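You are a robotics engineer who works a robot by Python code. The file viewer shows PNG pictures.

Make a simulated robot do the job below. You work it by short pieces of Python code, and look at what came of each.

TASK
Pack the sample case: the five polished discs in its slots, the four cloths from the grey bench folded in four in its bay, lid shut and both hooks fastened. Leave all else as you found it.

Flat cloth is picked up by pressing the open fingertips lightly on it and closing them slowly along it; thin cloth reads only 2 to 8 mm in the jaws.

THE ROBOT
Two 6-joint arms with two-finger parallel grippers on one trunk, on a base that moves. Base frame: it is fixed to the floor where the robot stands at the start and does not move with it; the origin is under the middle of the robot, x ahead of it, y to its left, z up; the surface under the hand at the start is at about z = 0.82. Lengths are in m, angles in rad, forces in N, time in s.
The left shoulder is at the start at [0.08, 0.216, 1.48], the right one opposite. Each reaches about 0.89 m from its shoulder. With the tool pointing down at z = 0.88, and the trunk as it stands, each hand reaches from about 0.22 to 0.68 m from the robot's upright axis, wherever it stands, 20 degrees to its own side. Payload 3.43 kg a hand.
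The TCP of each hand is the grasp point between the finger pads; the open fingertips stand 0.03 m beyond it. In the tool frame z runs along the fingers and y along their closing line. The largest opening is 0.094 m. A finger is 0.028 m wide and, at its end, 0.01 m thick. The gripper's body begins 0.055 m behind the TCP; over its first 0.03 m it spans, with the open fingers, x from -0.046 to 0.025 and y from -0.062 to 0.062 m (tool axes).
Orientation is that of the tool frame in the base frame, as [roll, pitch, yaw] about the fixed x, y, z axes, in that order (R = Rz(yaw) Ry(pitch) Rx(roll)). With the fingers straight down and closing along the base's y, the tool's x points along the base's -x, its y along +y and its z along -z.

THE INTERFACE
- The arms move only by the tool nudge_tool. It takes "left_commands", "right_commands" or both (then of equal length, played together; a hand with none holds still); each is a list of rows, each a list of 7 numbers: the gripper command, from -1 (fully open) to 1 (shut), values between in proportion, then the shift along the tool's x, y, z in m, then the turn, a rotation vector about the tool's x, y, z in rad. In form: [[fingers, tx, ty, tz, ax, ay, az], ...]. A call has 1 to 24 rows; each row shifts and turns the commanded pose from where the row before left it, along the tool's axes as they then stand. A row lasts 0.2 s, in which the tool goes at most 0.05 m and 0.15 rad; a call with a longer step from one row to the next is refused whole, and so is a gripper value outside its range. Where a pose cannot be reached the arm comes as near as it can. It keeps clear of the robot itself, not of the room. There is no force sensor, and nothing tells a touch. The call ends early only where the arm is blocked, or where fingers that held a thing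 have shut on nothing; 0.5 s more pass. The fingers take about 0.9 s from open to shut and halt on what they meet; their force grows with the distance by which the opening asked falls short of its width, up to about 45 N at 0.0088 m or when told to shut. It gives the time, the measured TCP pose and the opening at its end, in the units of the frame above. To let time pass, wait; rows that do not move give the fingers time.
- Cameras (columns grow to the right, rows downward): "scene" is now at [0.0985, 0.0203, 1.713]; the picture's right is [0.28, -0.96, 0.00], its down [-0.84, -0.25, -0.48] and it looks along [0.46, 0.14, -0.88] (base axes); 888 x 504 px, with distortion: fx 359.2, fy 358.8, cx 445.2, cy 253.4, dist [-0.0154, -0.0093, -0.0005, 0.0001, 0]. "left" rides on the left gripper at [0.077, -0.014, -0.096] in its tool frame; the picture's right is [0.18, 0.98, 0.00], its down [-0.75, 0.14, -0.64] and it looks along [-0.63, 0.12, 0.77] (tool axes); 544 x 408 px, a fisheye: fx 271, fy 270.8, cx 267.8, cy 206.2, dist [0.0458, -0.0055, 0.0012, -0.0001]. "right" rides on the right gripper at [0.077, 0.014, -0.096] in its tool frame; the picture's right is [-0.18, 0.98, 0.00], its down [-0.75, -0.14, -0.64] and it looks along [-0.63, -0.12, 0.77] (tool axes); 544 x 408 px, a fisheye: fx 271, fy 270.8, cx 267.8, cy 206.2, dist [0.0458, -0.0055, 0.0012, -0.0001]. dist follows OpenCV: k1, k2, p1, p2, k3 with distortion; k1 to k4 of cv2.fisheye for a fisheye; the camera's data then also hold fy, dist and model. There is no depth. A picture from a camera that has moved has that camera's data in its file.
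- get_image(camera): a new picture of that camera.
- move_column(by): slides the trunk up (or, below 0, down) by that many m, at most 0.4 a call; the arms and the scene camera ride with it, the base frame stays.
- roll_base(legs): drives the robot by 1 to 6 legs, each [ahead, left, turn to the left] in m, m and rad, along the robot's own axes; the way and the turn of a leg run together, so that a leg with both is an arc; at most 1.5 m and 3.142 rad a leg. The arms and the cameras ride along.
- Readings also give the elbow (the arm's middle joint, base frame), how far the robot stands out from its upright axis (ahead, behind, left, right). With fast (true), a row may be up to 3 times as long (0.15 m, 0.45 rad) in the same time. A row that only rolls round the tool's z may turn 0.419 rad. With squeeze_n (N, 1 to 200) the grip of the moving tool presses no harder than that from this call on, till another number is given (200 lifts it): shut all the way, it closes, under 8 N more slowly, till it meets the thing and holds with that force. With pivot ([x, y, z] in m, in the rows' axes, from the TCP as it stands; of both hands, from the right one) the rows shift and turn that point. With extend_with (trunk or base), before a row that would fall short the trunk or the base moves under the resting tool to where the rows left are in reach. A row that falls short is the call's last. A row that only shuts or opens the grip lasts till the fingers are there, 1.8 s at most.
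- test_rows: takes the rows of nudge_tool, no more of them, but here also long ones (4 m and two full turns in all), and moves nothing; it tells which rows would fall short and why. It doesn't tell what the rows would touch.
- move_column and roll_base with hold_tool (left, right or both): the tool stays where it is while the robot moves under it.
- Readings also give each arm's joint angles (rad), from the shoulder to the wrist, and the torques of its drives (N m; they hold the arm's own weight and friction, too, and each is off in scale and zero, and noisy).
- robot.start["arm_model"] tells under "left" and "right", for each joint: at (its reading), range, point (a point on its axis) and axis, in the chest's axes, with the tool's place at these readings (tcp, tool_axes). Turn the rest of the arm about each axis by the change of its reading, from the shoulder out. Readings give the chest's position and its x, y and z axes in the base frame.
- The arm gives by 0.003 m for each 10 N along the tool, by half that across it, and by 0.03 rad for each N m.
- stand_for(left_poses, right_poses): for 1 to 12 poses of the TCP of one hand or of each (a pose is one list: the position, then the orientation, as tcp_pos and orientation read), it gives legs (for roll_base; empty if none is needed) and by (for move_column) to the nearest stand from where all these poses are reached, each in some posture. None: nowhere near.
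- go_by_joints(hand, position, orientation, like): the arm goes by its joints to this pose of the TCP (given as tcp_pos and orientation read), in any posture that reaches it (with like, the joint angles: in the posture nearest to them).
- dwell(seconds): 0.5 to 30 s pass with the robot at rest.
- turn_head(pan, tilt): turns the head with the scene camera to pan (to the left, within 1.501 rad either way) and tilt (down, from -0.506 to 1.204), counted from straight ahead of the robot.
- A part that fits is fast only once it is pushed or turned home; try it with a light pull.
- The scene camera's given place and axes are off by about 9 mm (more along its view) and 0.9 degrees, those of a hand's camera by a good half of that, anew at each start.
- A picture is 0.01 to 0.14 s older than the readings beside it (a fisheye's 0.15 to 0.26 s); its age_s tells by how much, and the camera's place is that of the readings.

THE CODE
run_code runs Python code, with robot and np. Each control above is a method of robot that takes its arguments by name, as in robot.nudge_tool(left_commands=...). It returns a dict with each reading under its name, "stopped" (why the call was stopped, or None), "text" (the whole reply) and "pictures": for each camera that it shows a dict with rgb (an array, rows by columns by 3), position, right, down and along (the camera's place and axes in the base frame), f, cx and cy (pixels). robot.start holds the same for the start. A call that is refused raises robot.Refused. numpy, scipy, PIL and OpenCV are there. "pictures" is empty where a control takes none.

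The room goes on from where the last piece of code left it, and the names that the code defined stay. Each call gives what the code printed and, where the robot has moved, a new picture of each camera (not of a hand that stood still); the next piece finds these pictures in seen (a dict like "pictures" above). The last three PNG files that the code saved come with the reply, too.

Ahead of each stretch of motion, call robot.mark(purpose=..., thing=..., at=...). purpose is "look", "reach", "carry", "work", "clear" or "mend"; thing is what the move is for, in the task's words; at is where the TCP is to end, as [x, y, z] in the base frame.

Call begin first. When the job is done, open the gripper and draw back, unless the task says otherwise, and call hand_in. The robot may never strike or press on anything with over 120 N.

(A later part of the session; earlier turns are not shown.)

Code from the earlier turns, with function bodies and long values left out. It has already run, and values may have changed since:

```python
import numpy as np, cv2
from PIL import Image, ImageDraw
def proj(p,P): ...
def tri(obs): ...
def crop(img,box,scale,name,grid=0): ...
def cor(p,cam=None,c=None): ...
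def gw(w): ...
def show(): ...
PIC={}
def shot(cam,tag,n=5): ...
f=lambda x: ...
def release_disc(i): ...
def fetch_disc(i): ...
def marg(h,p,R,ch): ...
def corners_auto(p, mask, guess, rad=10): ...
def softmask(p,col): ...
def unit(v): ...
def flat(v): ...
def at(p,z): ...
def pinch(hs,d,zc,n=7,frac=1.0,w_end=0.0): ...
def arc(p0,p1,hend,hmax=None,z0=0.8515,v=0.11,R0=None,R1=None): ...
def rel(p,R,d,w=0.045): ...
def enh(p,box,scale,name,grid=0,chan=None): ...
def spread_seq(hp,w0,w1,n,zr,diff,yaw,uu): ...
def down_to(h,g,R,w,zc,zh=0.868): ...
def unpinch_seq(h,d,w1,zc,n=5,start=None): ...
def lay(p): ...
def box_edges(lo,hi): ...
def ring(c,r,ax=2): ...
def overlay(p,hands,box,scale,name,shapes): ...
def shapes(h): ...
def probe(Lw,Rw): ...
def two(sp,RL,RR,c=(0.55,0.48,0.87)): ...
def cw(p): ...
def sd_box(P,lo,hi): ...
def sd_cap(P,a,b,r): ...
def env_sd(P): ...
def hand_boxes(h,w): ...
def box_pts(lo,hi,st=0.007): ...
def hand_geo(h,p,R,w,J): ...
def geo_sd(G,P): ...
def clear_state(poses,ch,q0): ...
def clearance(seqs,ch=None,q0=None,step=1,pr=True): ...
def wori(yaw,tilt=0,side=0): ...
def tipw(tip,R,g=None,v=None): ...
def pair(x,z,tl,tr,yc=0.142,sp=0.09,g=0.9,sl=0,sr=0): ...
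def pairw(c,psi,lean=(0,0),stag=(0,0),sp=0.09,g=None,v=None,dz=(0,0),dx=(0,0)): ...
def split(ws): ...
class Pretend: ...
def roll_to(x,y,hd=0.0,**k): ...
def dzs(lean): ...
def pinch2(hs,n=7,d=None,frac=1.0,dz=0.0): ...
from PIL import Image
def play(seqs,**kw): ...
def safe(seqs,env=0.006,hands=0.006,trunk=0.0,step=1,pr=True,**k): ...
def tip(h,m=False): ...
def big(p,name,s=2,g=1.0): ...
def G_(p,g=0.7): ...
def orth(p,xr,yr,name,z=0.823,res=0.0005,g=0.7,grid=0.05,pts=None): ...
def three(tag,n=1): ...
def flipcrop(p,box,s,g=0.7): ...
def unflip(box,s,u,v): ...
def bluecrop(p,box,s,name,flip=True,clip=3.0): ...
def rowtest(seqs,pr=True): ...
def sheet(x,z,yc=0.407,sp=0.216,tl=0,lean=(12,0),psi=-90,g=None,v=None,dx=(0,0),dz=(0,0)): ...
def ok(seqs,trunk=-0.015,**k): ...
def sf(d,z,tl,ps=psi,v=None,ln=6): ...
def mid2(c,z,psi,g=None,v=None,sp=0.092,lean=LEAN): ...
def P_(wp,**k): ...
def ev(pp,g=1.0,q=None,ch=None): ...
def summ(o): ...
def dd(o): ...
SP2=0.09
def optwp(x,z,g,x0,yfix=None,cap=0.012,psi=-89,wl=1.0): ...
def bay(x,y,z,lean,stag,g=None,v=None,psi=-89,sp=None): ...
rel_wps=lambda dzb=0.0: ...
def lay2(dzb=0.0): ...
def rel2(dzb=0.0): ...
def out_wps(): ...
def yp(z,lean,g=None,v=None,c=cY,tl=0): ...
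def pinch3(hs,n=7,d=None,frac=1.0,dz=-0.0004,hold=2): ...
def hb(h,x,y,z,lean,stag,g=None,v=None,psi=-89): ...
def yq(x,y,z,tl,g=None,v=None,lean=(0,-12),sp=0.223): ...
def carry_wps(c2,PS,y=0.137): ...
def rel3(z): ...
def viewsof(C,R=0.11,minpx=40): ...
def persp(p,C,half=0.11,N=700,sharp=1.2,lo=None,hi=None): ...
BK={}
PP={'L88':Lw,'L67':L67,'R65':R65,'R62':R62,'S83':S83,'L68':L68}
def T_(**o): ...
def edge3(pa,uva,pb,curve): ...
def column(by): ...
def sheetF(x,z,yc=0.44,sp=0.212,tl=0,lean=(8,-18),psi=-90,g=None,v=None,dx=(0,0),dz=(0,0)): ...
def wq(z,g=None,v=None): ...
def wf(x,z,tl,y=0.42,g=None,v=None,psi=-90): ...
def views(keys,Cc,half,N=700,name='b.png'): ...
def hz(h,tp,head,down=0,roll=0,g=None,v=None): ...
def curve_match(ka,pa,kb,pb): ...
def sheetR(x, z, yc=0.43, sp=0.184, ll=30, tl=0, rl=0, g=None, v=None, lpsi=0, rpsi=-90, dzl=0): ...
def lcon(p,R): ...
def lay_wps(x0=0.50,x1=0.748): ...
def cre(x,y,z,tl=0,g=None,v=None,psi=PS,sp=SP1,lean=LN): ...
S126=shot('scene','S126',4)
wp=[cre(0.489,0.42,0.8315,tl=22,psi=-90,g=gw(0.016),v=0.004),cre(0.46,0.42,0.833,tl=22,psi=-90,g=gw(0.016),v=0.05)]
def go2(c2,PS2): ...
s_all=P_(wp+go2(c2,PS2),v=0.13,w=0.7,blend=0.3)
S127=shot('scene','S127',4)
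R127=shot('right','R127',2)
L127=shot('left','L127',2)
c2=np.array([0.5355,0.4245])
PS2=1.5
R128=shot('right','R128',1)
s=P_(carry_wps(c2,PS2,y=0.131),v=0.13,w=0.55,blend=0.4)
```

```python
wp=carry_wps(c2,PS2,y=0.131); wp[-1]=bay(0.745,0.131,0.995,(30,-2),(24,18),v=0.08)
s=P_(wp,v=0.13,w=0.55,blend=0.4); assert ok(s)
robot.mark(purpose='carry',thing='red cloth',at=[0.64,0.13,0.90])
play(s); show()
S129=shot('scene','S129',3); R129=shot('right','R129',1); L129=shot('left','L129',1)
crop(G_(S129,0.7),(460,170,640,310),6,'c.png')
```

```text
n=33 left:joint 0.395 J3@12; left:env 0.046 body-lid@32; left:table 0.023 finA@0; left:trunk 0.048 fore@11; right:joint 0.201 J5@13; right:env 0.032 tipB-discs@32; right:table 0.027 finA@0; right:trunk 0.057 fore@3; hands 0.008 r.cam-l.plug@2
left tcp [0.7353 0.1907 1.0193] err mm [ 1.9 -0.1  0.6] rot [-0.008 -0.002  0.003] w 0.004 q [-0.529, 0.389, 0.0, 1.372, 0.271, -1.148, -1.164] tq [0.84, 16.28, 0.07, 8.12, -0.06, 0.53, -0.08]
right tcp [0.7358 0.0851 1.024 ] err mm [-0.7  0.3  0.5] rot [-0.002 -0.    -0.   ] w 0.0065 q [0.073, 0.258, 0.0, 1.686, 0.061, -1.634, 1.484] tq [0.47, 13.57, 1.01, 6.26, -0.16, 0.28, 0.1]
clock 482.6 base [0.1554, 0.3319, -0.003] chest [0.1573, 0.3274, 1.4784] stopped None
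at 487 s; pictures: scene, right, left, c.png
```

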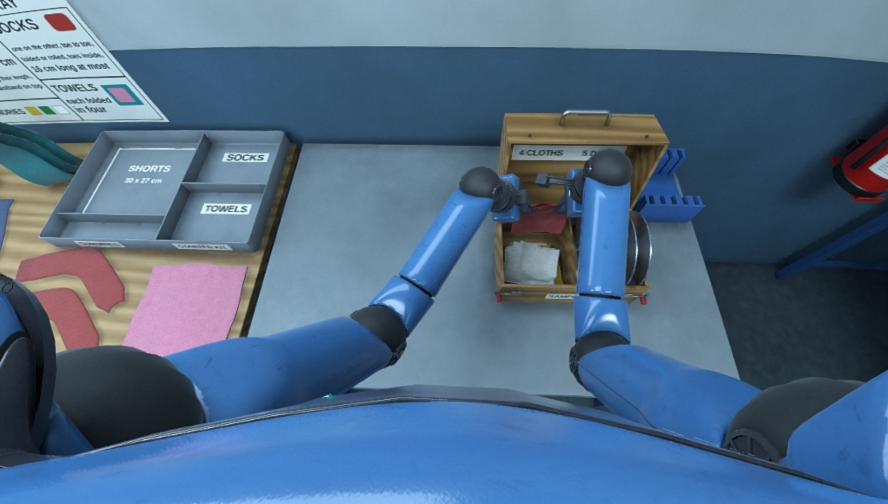

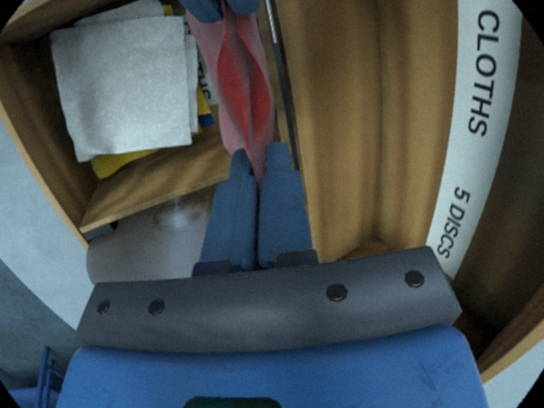

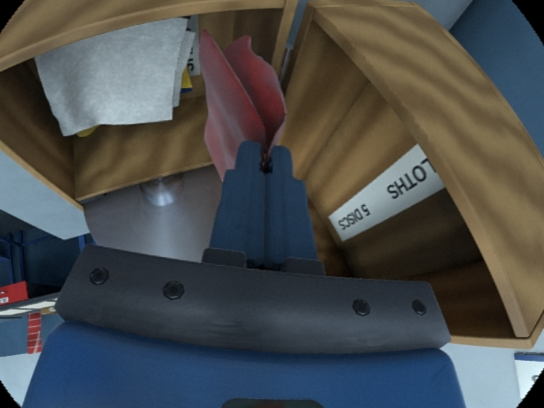

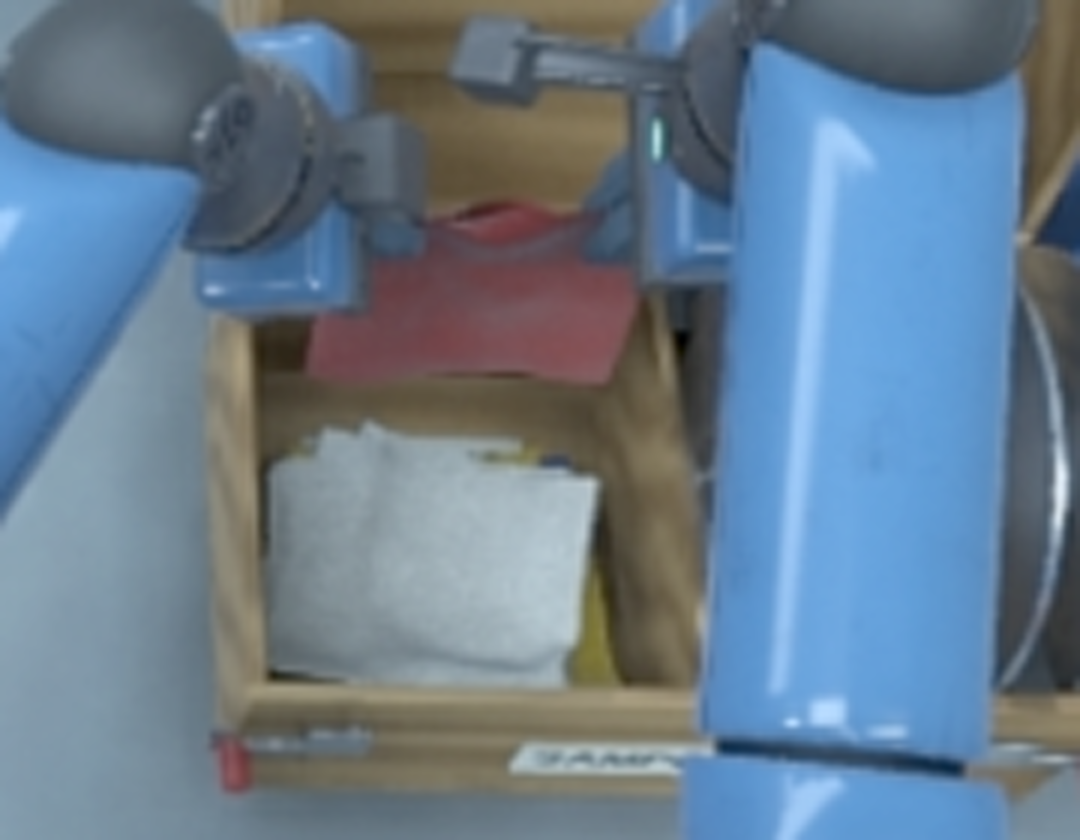

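```python
wp=[bay(0.757,0.131,0.958,(25,-1),(27,6),v=.07),bay(0.754,0.131,0.934,(20,2),(27,-5),v=.045),bay(0.692,0.131,0.927,(22,3),(16,-16),v=.06),bay(0.643,0.133,0.876,(10,4),(5,-28),v=.06)]
s=P_(wp,v=0.1,w=0.5,blend=0.2); assert ok(s,env=0.004)
play(s); show()
S130=shot('scene','S130',3); R130=shot('right','R130',2); L130=shot('left','L130',2)
big(R130,'a.png',2,0.65); big(L130,'b.png',2,0.65)
```

```text
n=18 left:joint 0.690 J5@17; left:env 0.015 tipA-back@5; right:joint 0.117 J5@11; right:env 0.007 plug-discs@11; hands 0.007 r.cam-l.body@4
left tcp [0.6404 0.1826 0.9064] err mm [ 0.9 -0.6  1. ] rot [-0.004  0.003 -0.   ] w 0.004 q [-0.695, 0.443, 0.0, 1.058, 0.082, -1.321, -0.874] tq [0.81, 16.98, 0.2, 6.88, -0.07, 0.05, -0.15]
right tcp [0.6572 0.0909 0.9027] err mm [-0.6  0.6  0.3] rot [ 0.003  0.003 -0.   ] w 0.0063 q [0.005, 0.525, 0.0, 0.843, -0.084, -1.857, 1.522] tq [1.01, 17.39, 0.79, 5.52, -0.3, -0.8, 0.17]
clock 491.5 base [0.1554, 0.3319, -0.003] chest [0.1573, 0.3274, 1.4784] stopped None
at 495 s; pictures: scene, right, left, a.png, b.png
```

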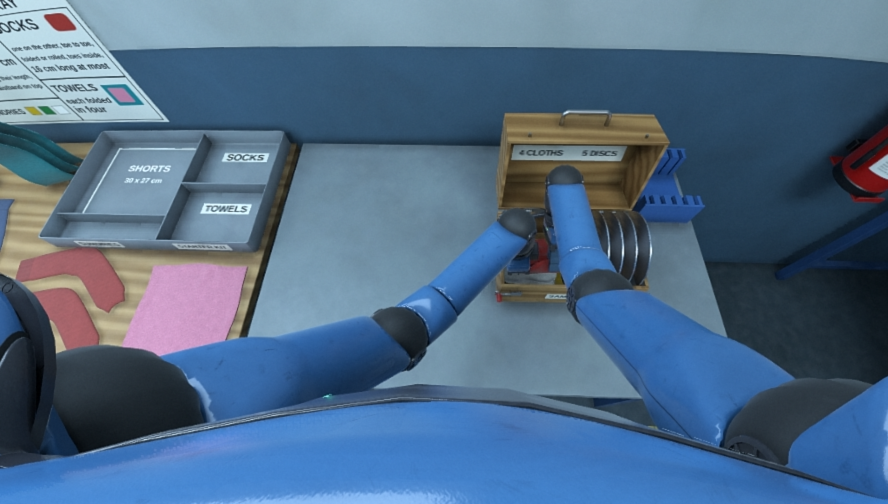

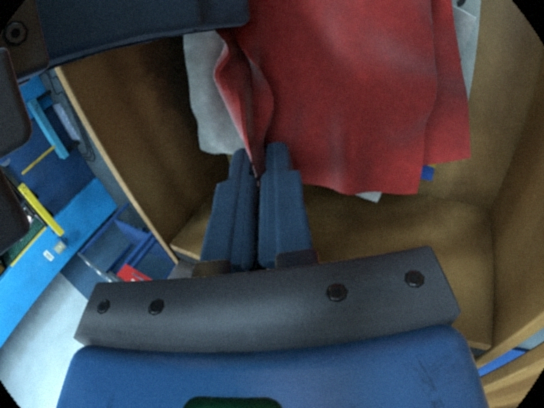

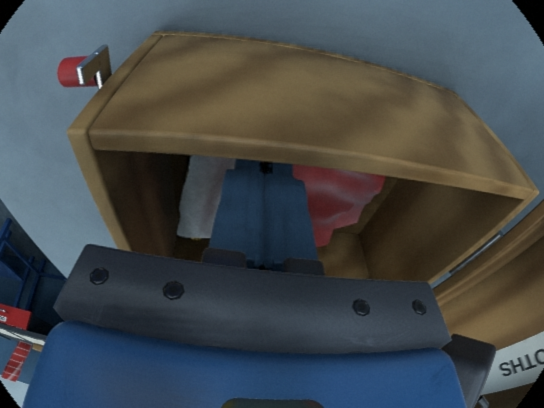

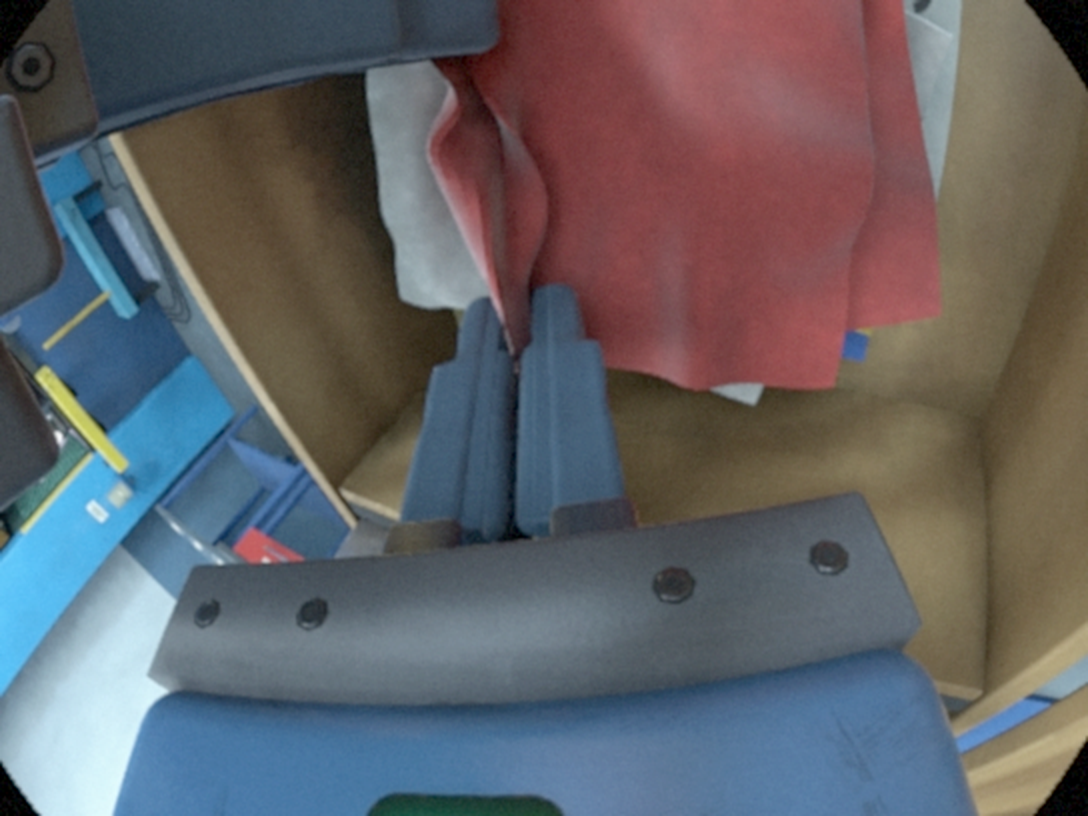

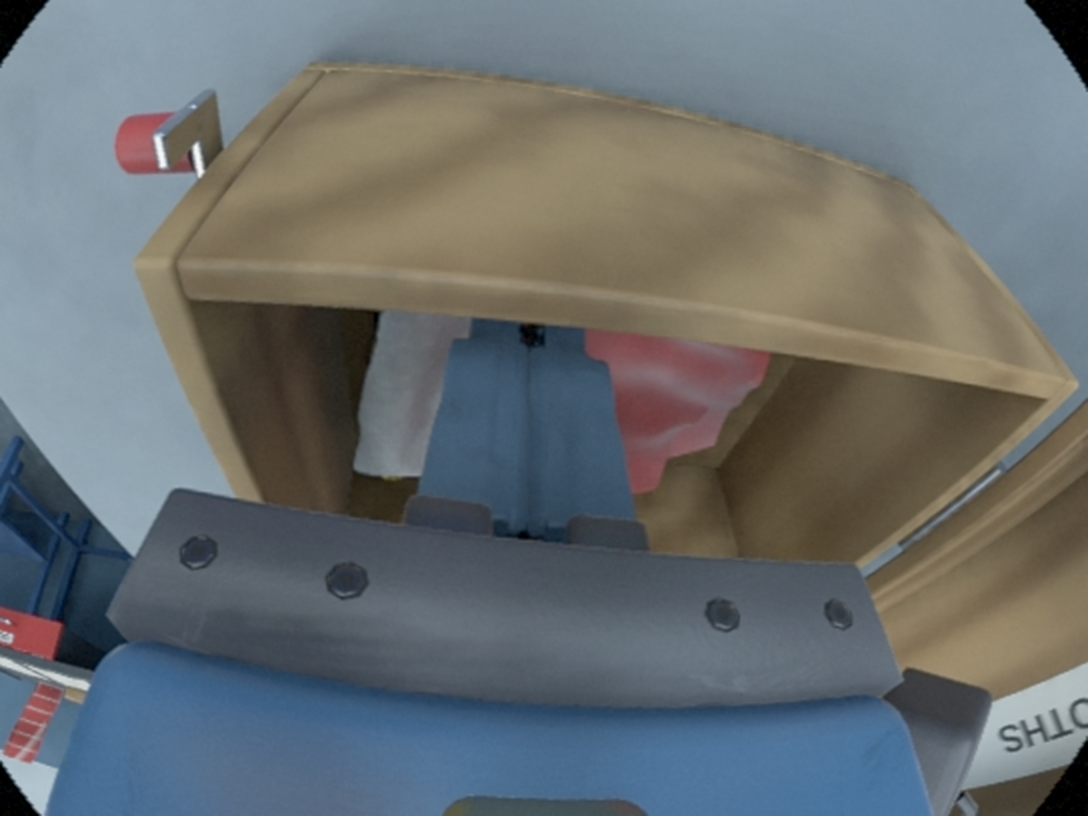

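```python
wp=rel3(0.875)+out_wps()
s=P_(wp,v=0.1,w=0.5,blend=0.2); assert ok(s,env=0.004)
robot.mark(purpose='clear',thing='red cloth',at=[0.665,0.11,0.98])
play(s); show()
S131=shot('scene','S131',5); R131=shot('right','R131',3); L131=shot('left','L131',2)
big(R131,'a.png',2,0.65)
orth(R131,(0.56,0.80),(0.02,0.25),'b.png',z=0.858,res=0.0003,g=0.65,grid=0.02)
orth(S131,(0.56,0.80),(0.02,0.25),'c.png',z=0.858,res=0.0003,g=0.65,grid=0.02)
```

```text
n=14 left:joint 0.358 J5@13; left:env 0.008 tipB-leftwall@8; left:trunk 0.059 fore@7; right:joint 0.091 J5@6; right:env 0.011 plug-discs@0; hands 0.010 r.cam-l.body@3
left tcp [0.5967 0.3275 0.9999] err mm [ 1.9 -0.2  1.4] rot [-0.004  0.003  0.   ] w 0.0161 q [-0.459, 0.04, 0.0, 1.89, 0.157, -1.653, -1.075] tq [-0.19, 10.7, 0.25, 7.39, 0.08, 0.32, -0.03]
right tcp [0.6643 0.1103 0.9812] err mm [-0.7  0.3  1.2] rot [ 0.007  0.002 -0.   ] w 0.0163 q [0.0, 0.215, 0.0, 1.641, 0.007, -1.859, 1.55] tq [-0.33, 13.18, 0.84, 5.8, -0.01, -0.3, 0.19]
clock 498.0 base [0.1554, 0.3319, -0.003] chest [0.1572, 0.3274, 1.4784] stopped None
at 498 s; pictures: scene, right, left, a.png, b.png, c.png
```

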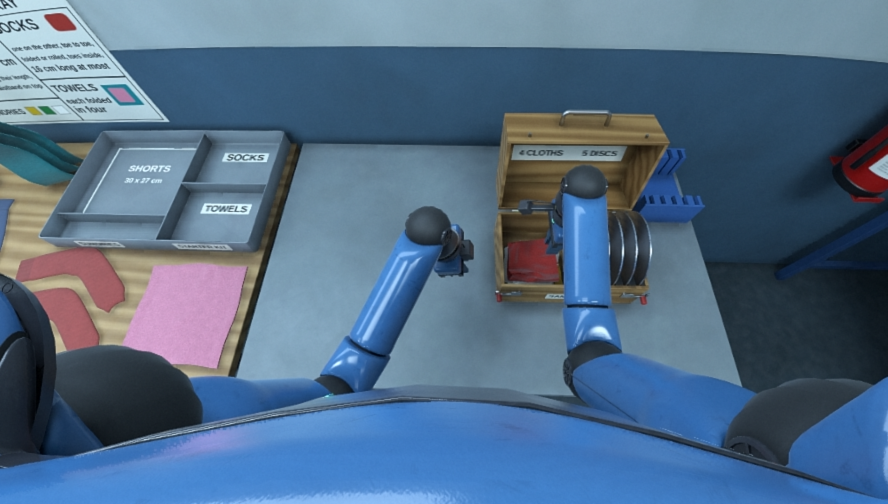

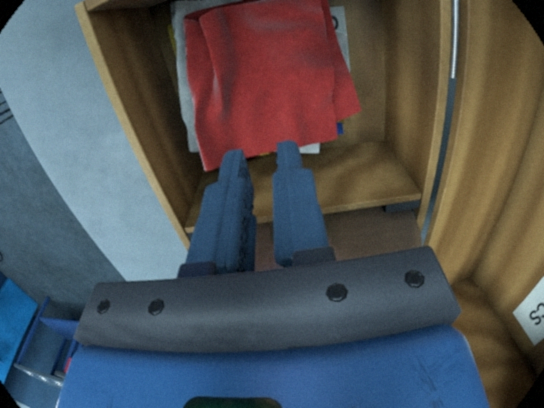

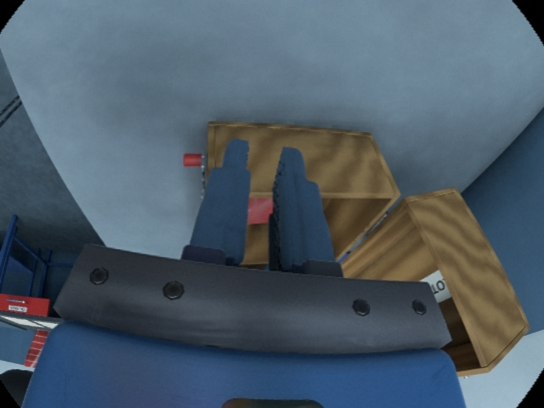

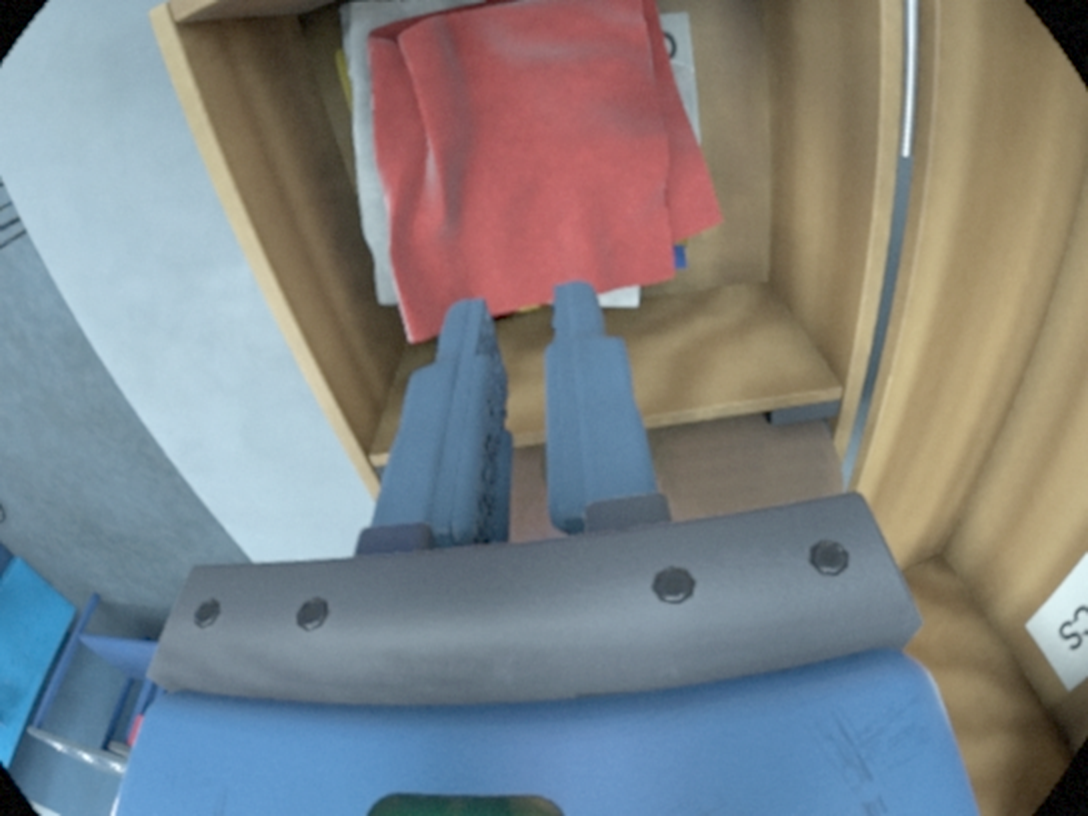

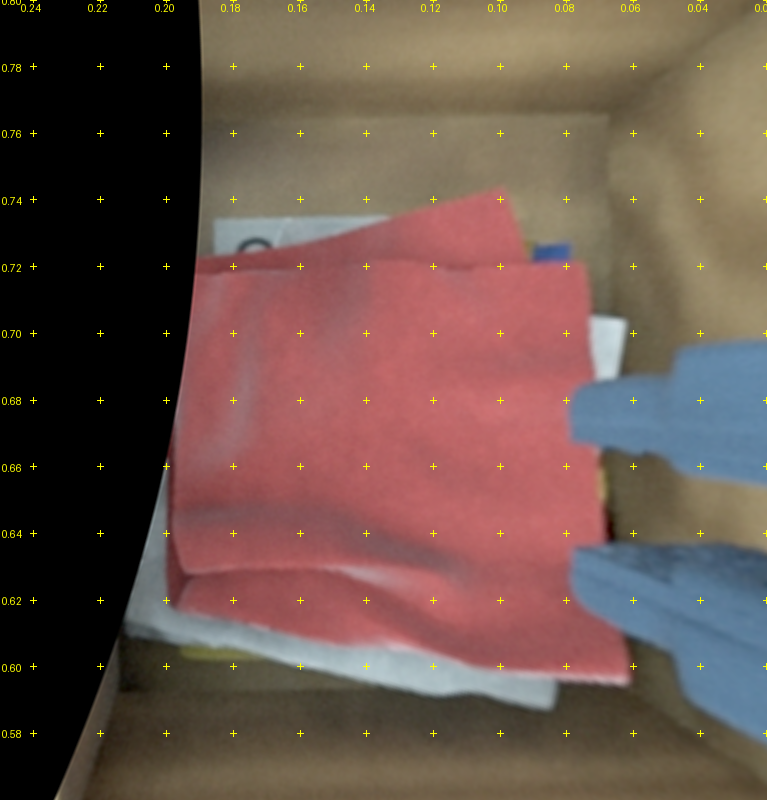

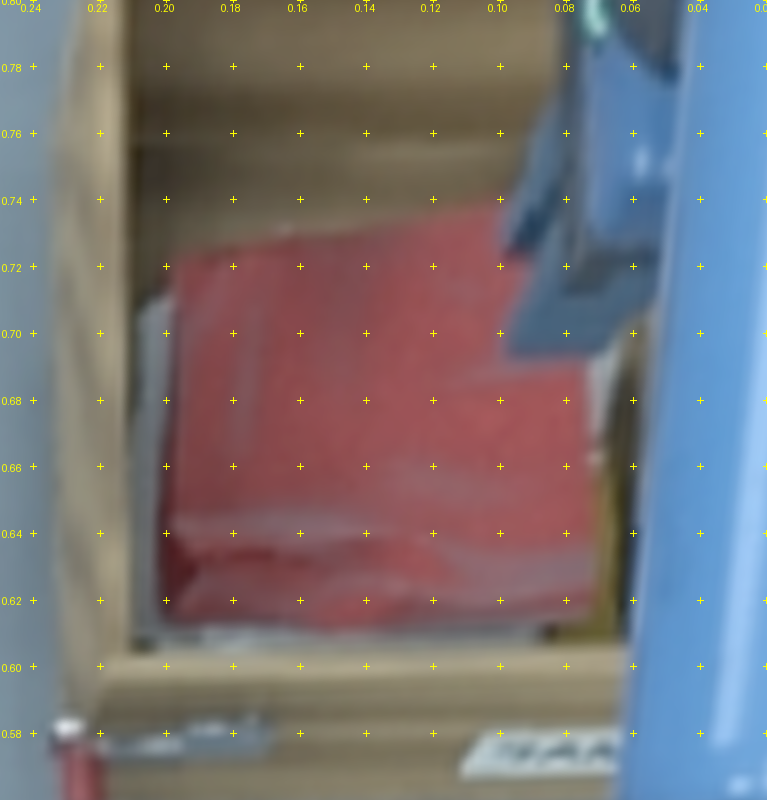

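```python
def tr(*o): 
    X,e=tri([(cor(p),uv) for p,uv in o]); return np.round(X,4),np.round(np.abs(e).max(),1)
print('bottom corner',tr((R131,(721/2,219/2)),(R130,(941/2,315/2))))
print('top corner',tr((R131,(675/2,276/2)),(R130,(834/2,387/2))))
print('white corner',tr((R131,(638/2,306/2)),(R130,(755/2,404/2))))
print('blue corner',tr((R131,(685/2,266/2)),(R130,(864/2,360/2))))
views(['R131','S131'],[0.67,0.135,0.858],0.1,850)
```

```text
bottom corner (array([0.7484, 0.0931, 0.8409]), np.float64(0.1))
top corner (array([0.7225, 0.0744, 0.8569]), np.float64(0.4))
white corner (array([0.7031, 0.0641, 0.8601]), np.float64(1.4))
blue corner (array([0.732 , 0.0676, 0.8339]), np.float64(0.1))
at 498 s; pictures: b.png
```

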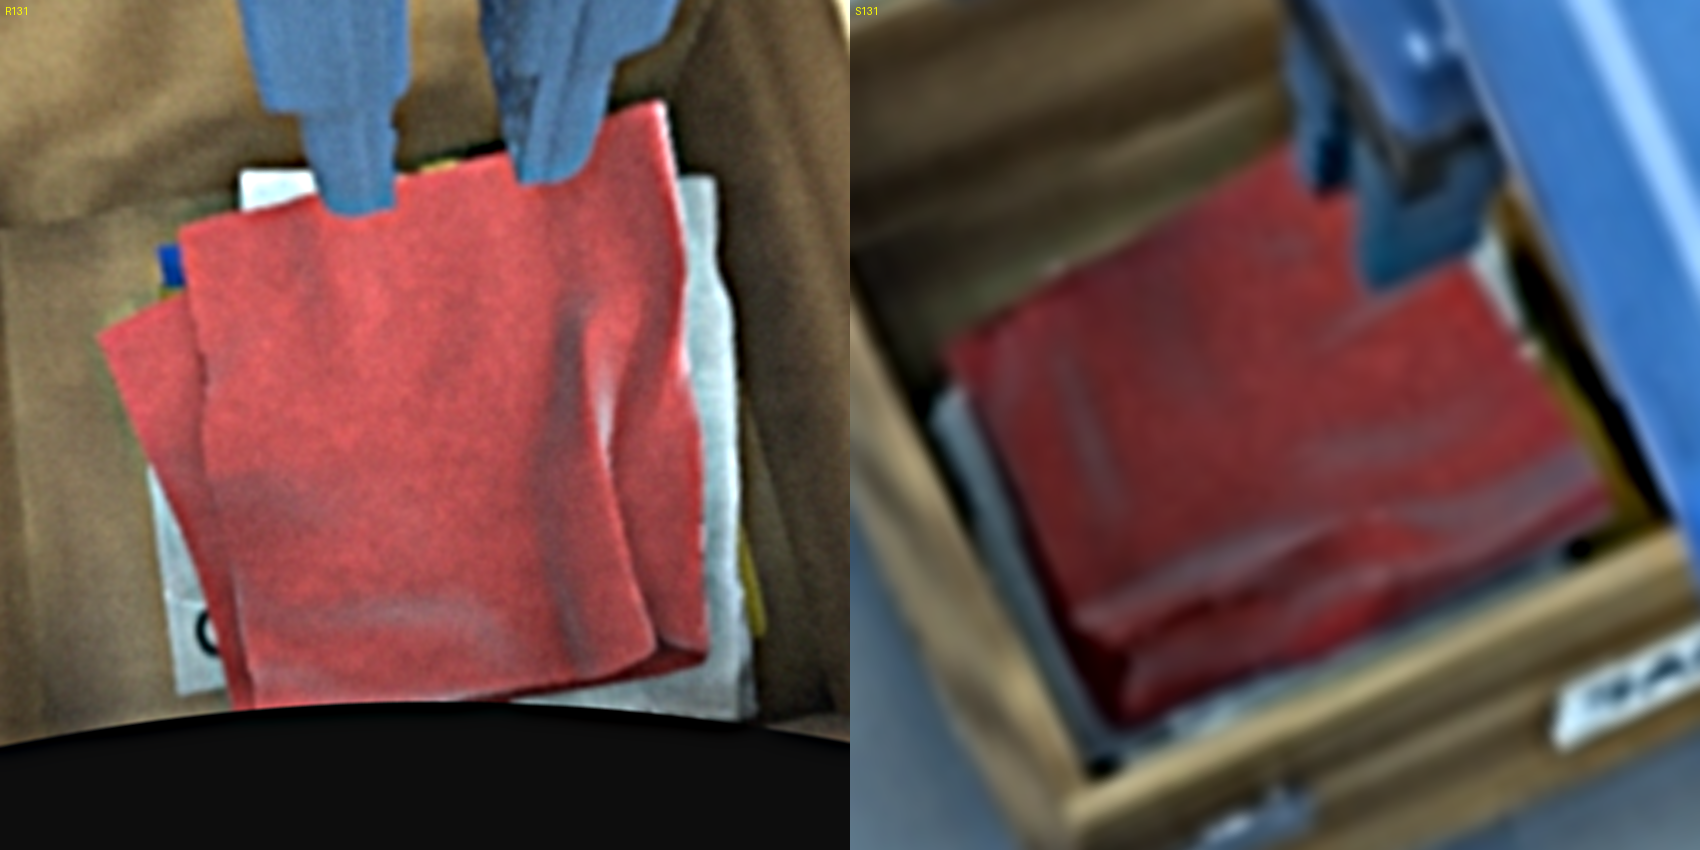

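```python
orth(R128,(0.44,0.64),(0.30,0.55),'a.png',z=0.824,res=0.0003,g=0.7,grid=0.02)
views(['L129','S129','R129'],[0.745,0.131,0.945],0.1,620)
big(L131,'c.png',2,0.6)
```

```text
at 498 s; pictures: a.png, b.png, c.png
```

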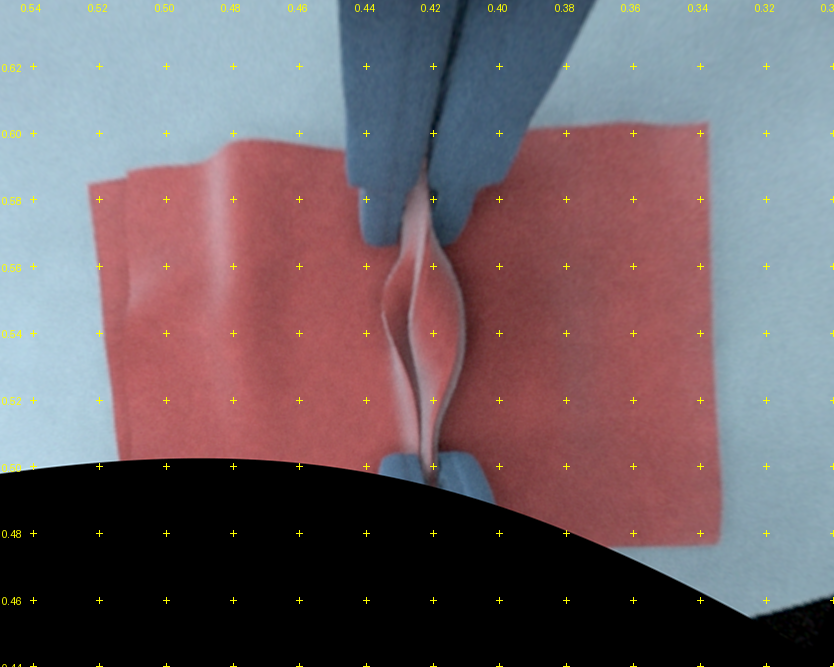

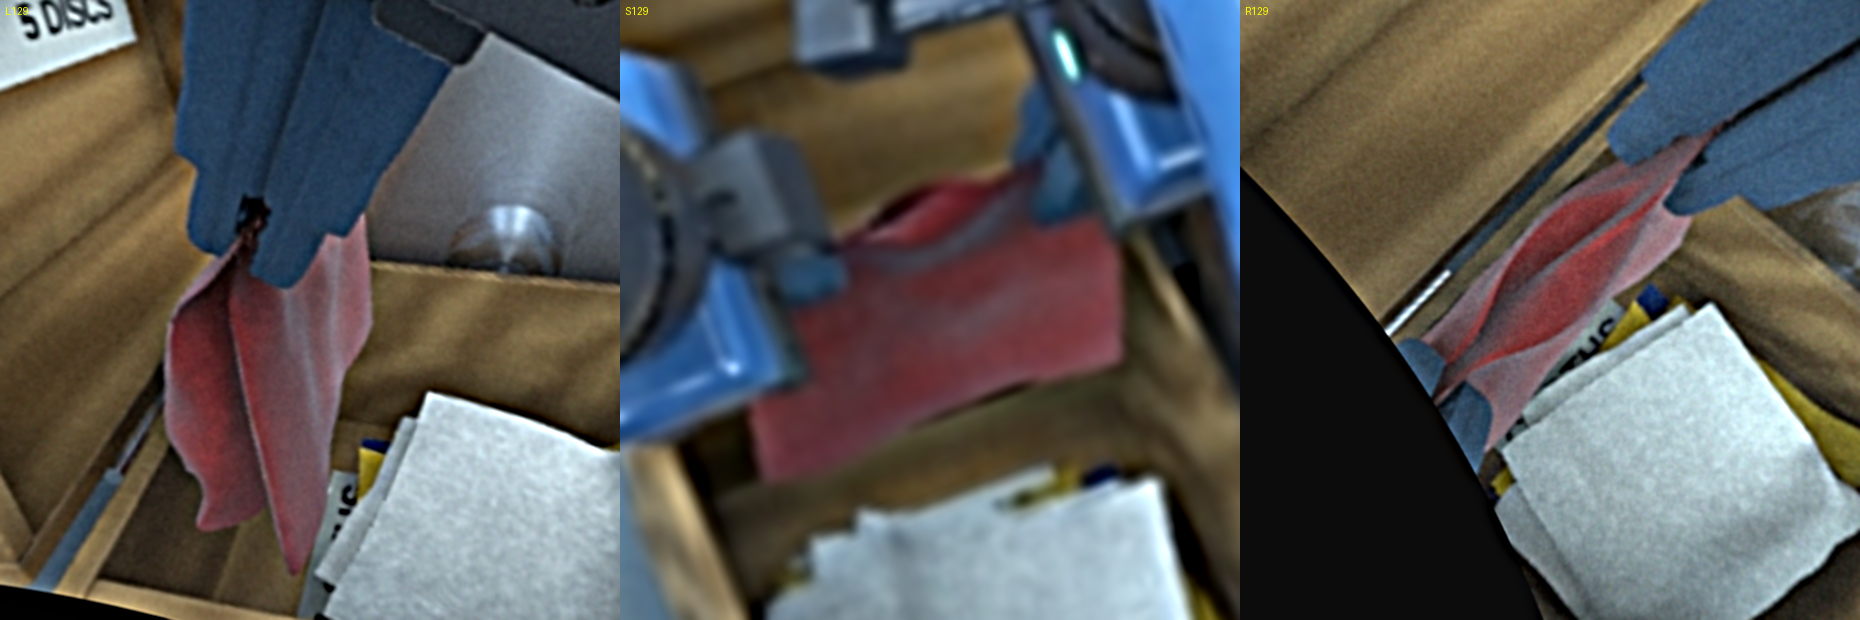

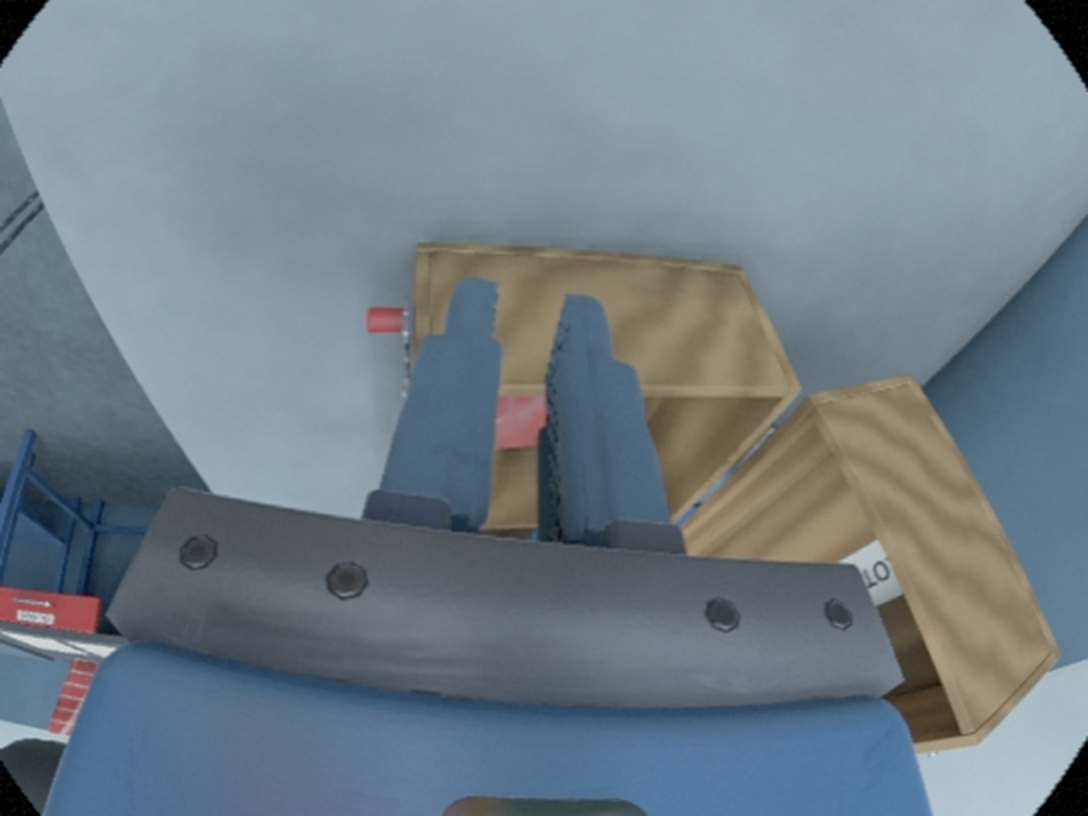

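```python
Hc=np.array([0.892,0.061,1.145])
def viewsof2(C,R=0.05):
    out=[]
    pics={k:v for k,v in globals().items() if isinstance(v,dict) and 'rgb' in v and 'cam' in v and 'position' in v and k[0] in 'LRS' and k[1:].isdigit()}
    pics.update(PIC)
    for k,p in pics.items():
        q=cor(p); d=C-q['position']
        if d@q['along']<0.05: continue
        uv=proj(q,C[None])[0]; h,w=p['rgb'].shape[:2]
        if not(10<uv[0]<w-10 and 5<uv[1]<h-10): continue
        if p['cam']!='scene' and uv[1]>245 and 70<uv[0]<470: continue
        out.append((round(p['f']/np.linalg.norm(d)),k,np.round(q['position'],2).tolist(),np.round(uv).tolist()))
    return sorted(out,key=lambda a:-a[0]),pics
vs,pics=viewsof2(Hc); seenp=set()
for v in vs:
    if tuple(v[2]) not in seenp: seenp.add(tuple(v[2])); print(v)
    if len(seenp)>16: break
for nm,C_ in (('L',[0.562,0.205,0.895]),('R',[0.567,-0.095,0.895])):
    print(nm); vs,_=viewsof2(np.array(C_)); seenp=set()
    for v in vs:
        if tuple(v[2]) not in seenp: seenp.add(tuple(v[2])); print(v)
        if len(seenp)>22: break
```

```text
(655, 'R67', [0.63, 0.37, 1.19], [490.0, 297.0])
(461, 'S109', [0.25, 0.33, 1.5], [625.0, 15.0])
(422, 'S89', [0.25, 0.33, 1.64], [596.0, 86.0])
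(418, 'S31', [0.26, 0.22, 1.71], [536.0, 116.0])
(413, 'S5', [0.24, 0.03, 1.73], [411.0, 213.0])
(411, 'L127', [0.36, 0.41, 0.95], [36.0, 357.0])
(409, 'L73', [0.37, 0.4, 0.93], [28.0, 369.0])
(409, 'L74', [0.38, 0.4, 0.9], [20.0, 382.0])
(404, 'L103', [0.38, 0.42, 0.89], [40.0, 375.0])
(402, 'S74', [0.25, 0.33, 1.71], [585.0, 114.0])
(402, 'S120', [0.25, 0.33, 1.7], [586.0, 113.0])
(400, 'L84', [0.36, 0.41, 0.9], [49.0, 382.0])
(399, 'L128', [0.37, 0.41, 0.9], [39.0, 381.0])
(367, 'S0', [0.09, 0.02, 1.71], [526.0, 81.0])
(360, 'S10', [0.2, 0.51, 1.71], [640.0, 114.0])
L
(2371, 'L78', [0.62, 0.27, 0.97], [61.0, 160.0])
(2332, 'L77', [0.63, 0.27, 0.97], [31.0, 164.0])
(2245, 'L106', [0.62, 0.27, 0.98], [85.0, 143.0])
(1640, 'R86', [0.71, 0.18, 0.96], [46.0, 10.0])
(1611, 'R78', [0.72, 0.18, 0.95], [32.0, 14.0])
(1498, 'R24', [0.47, 0.35, 0.95], [68.0, 320.0])
(1486, 'R33', [0.5, 0.37, 0.95], [33.0, 300.0])
(1332, 'R31', [0.52, 0.36, 1.02], [69.0, 216.0])
(1324, 'L0', [0.5, 0.3, 1.07], [118.0, 100.0])
(1297, 'R30', [0.45, 0.32, 1.02], [142.0, 234.0])
(1278, 'R12', [0.45, 0.38, 0.94], [491.0, 324.0])
(1265, 'R87', [0.68, 0.19, 1.07], [93.0, 39.0])
(1246, 'R26', [0.47, 0.36, 1.01], [99.0, 238.0])
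(1237, 'R34', [0.51, 0.38, 1.01], [68.0, 238.0])
(1222, 'R11', [0.44, 0.38, 0.95], [511.0, 317.0])
(1150, 'R65', [0.55, 0.35, 1.08], [156.0, 158.0])
(1100, 'R94', [0.4, 0.39, 0.94], [51.0, 278.0])
(1054, 'R60', [0.52, 0.38, 1.08], [72.0, 167.0])
(1034, 'L31', [0.36, 0.36, 0.97], [96.0, 219.0])
(1030, 'R122', [0.75, 0.38, 0.95], [67.0, 398.0])
(1024, 'R10', [0.43, 0.37, 1.05], [446.0, 209.0])
(978, 'R28', [0.48, 0.42, 1.05], [56.0, 207.0])
(972, 'L79', [0.57, 0.42, 1.07], [199.0, 186.0])
R
(1240, 'R6', [0.54, 0.05, 1.06], [42.0, 23.0])
(1240, 'R7', [0.55, 0.05, 1.06], [39.0, 25.0])
(1181, 'R1', [0.54, -0.08, 1.12], [255.0, 54.0])
(970, 'R0', [0.41, -0.12, 1.12], [321.0, 178.0])
(613, 'L105', [0.7, 0.3, 1.05], [108.0, 224.0])
(603, 'L76', [0.7, 0.31, 1.04], [109.0, 227.0])
(602, 'L129', [0.71, 0.3, 1.05], [106.0, 219.0])
(507, 'L66', [0.43, 0.42, 0.93], [56.0, 331.0])
(448, 'S109', [0.25, 0.33, 1.5], [686.0, 257.0])
(399, 'S1', [0.24, 0.03, 1.73], [492.0, 379.0])
(394, 'S89', [0.25, 0.33, 1.64], [649.0, 285.0])
(389, 'S31', [0.26, 0.22, 1.71], [590.0, 299.0])
(379, 'S0', [0.09, 0.02, 1.71], [546.0, 259.0])
(371, 'S76', [0.25, 0.33, 1.71], [635.0, 296.0])
(371, 'S120', [0.25, 0.33, 1.7], [635.0, 296.0])
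(333, 'S10', [0.2, 0.51, 1.71], [694.0, 285.0])
at 498 s; pictures: none, as the robot has not moved
```

```python
def views(keys,Cc,half,N=600,name='b.png',cols=3,sharp=1.0):
    ims=[]
    for k in keys:
        P=PIC.get(k) or pics[k]
        im,bk=persp(P,np.array(Cc),half,N,sharp=sharp); BK[k]=bk; PP[k]=P
        I=Image.fromarray(im); ImageDraw.Draw(I).text((5,5),k,fill=(255,255,0)); ims.append(np.array(I))
    while len(ims)%cols and len(ims)>cols: ims.append(np.zeros_like(ims[0]))
    Image.fromarray(np.vstack([np.hstack(ims[i:i+cols]) for i in range(0,len(ims),cols)])).save(name)
views(['L78','L106','R24','R31','L0','L31'],[0.562,0.205,0.895],0.05,600,'a.png')
BKL={k:BK[k] for k in ['L78','L106','R24','R31','L0','L31']}
views(['R6','R1','R0'],[0.567,-0.095,0.895],0.05,600,'b.png')
BKR={k:BK[k] for k in ['R6','R1','R0']}
views(['R67','S109','S5','L127','S31','S0'],[0.888,0.061,1.14],0.08,600,'c.png')
BKH={k:BK[k] for k in ['R67','S109','S5','L127','S31','S0']}
```

```text
at 498 s; pictures: a.png, b.png, c.png
```

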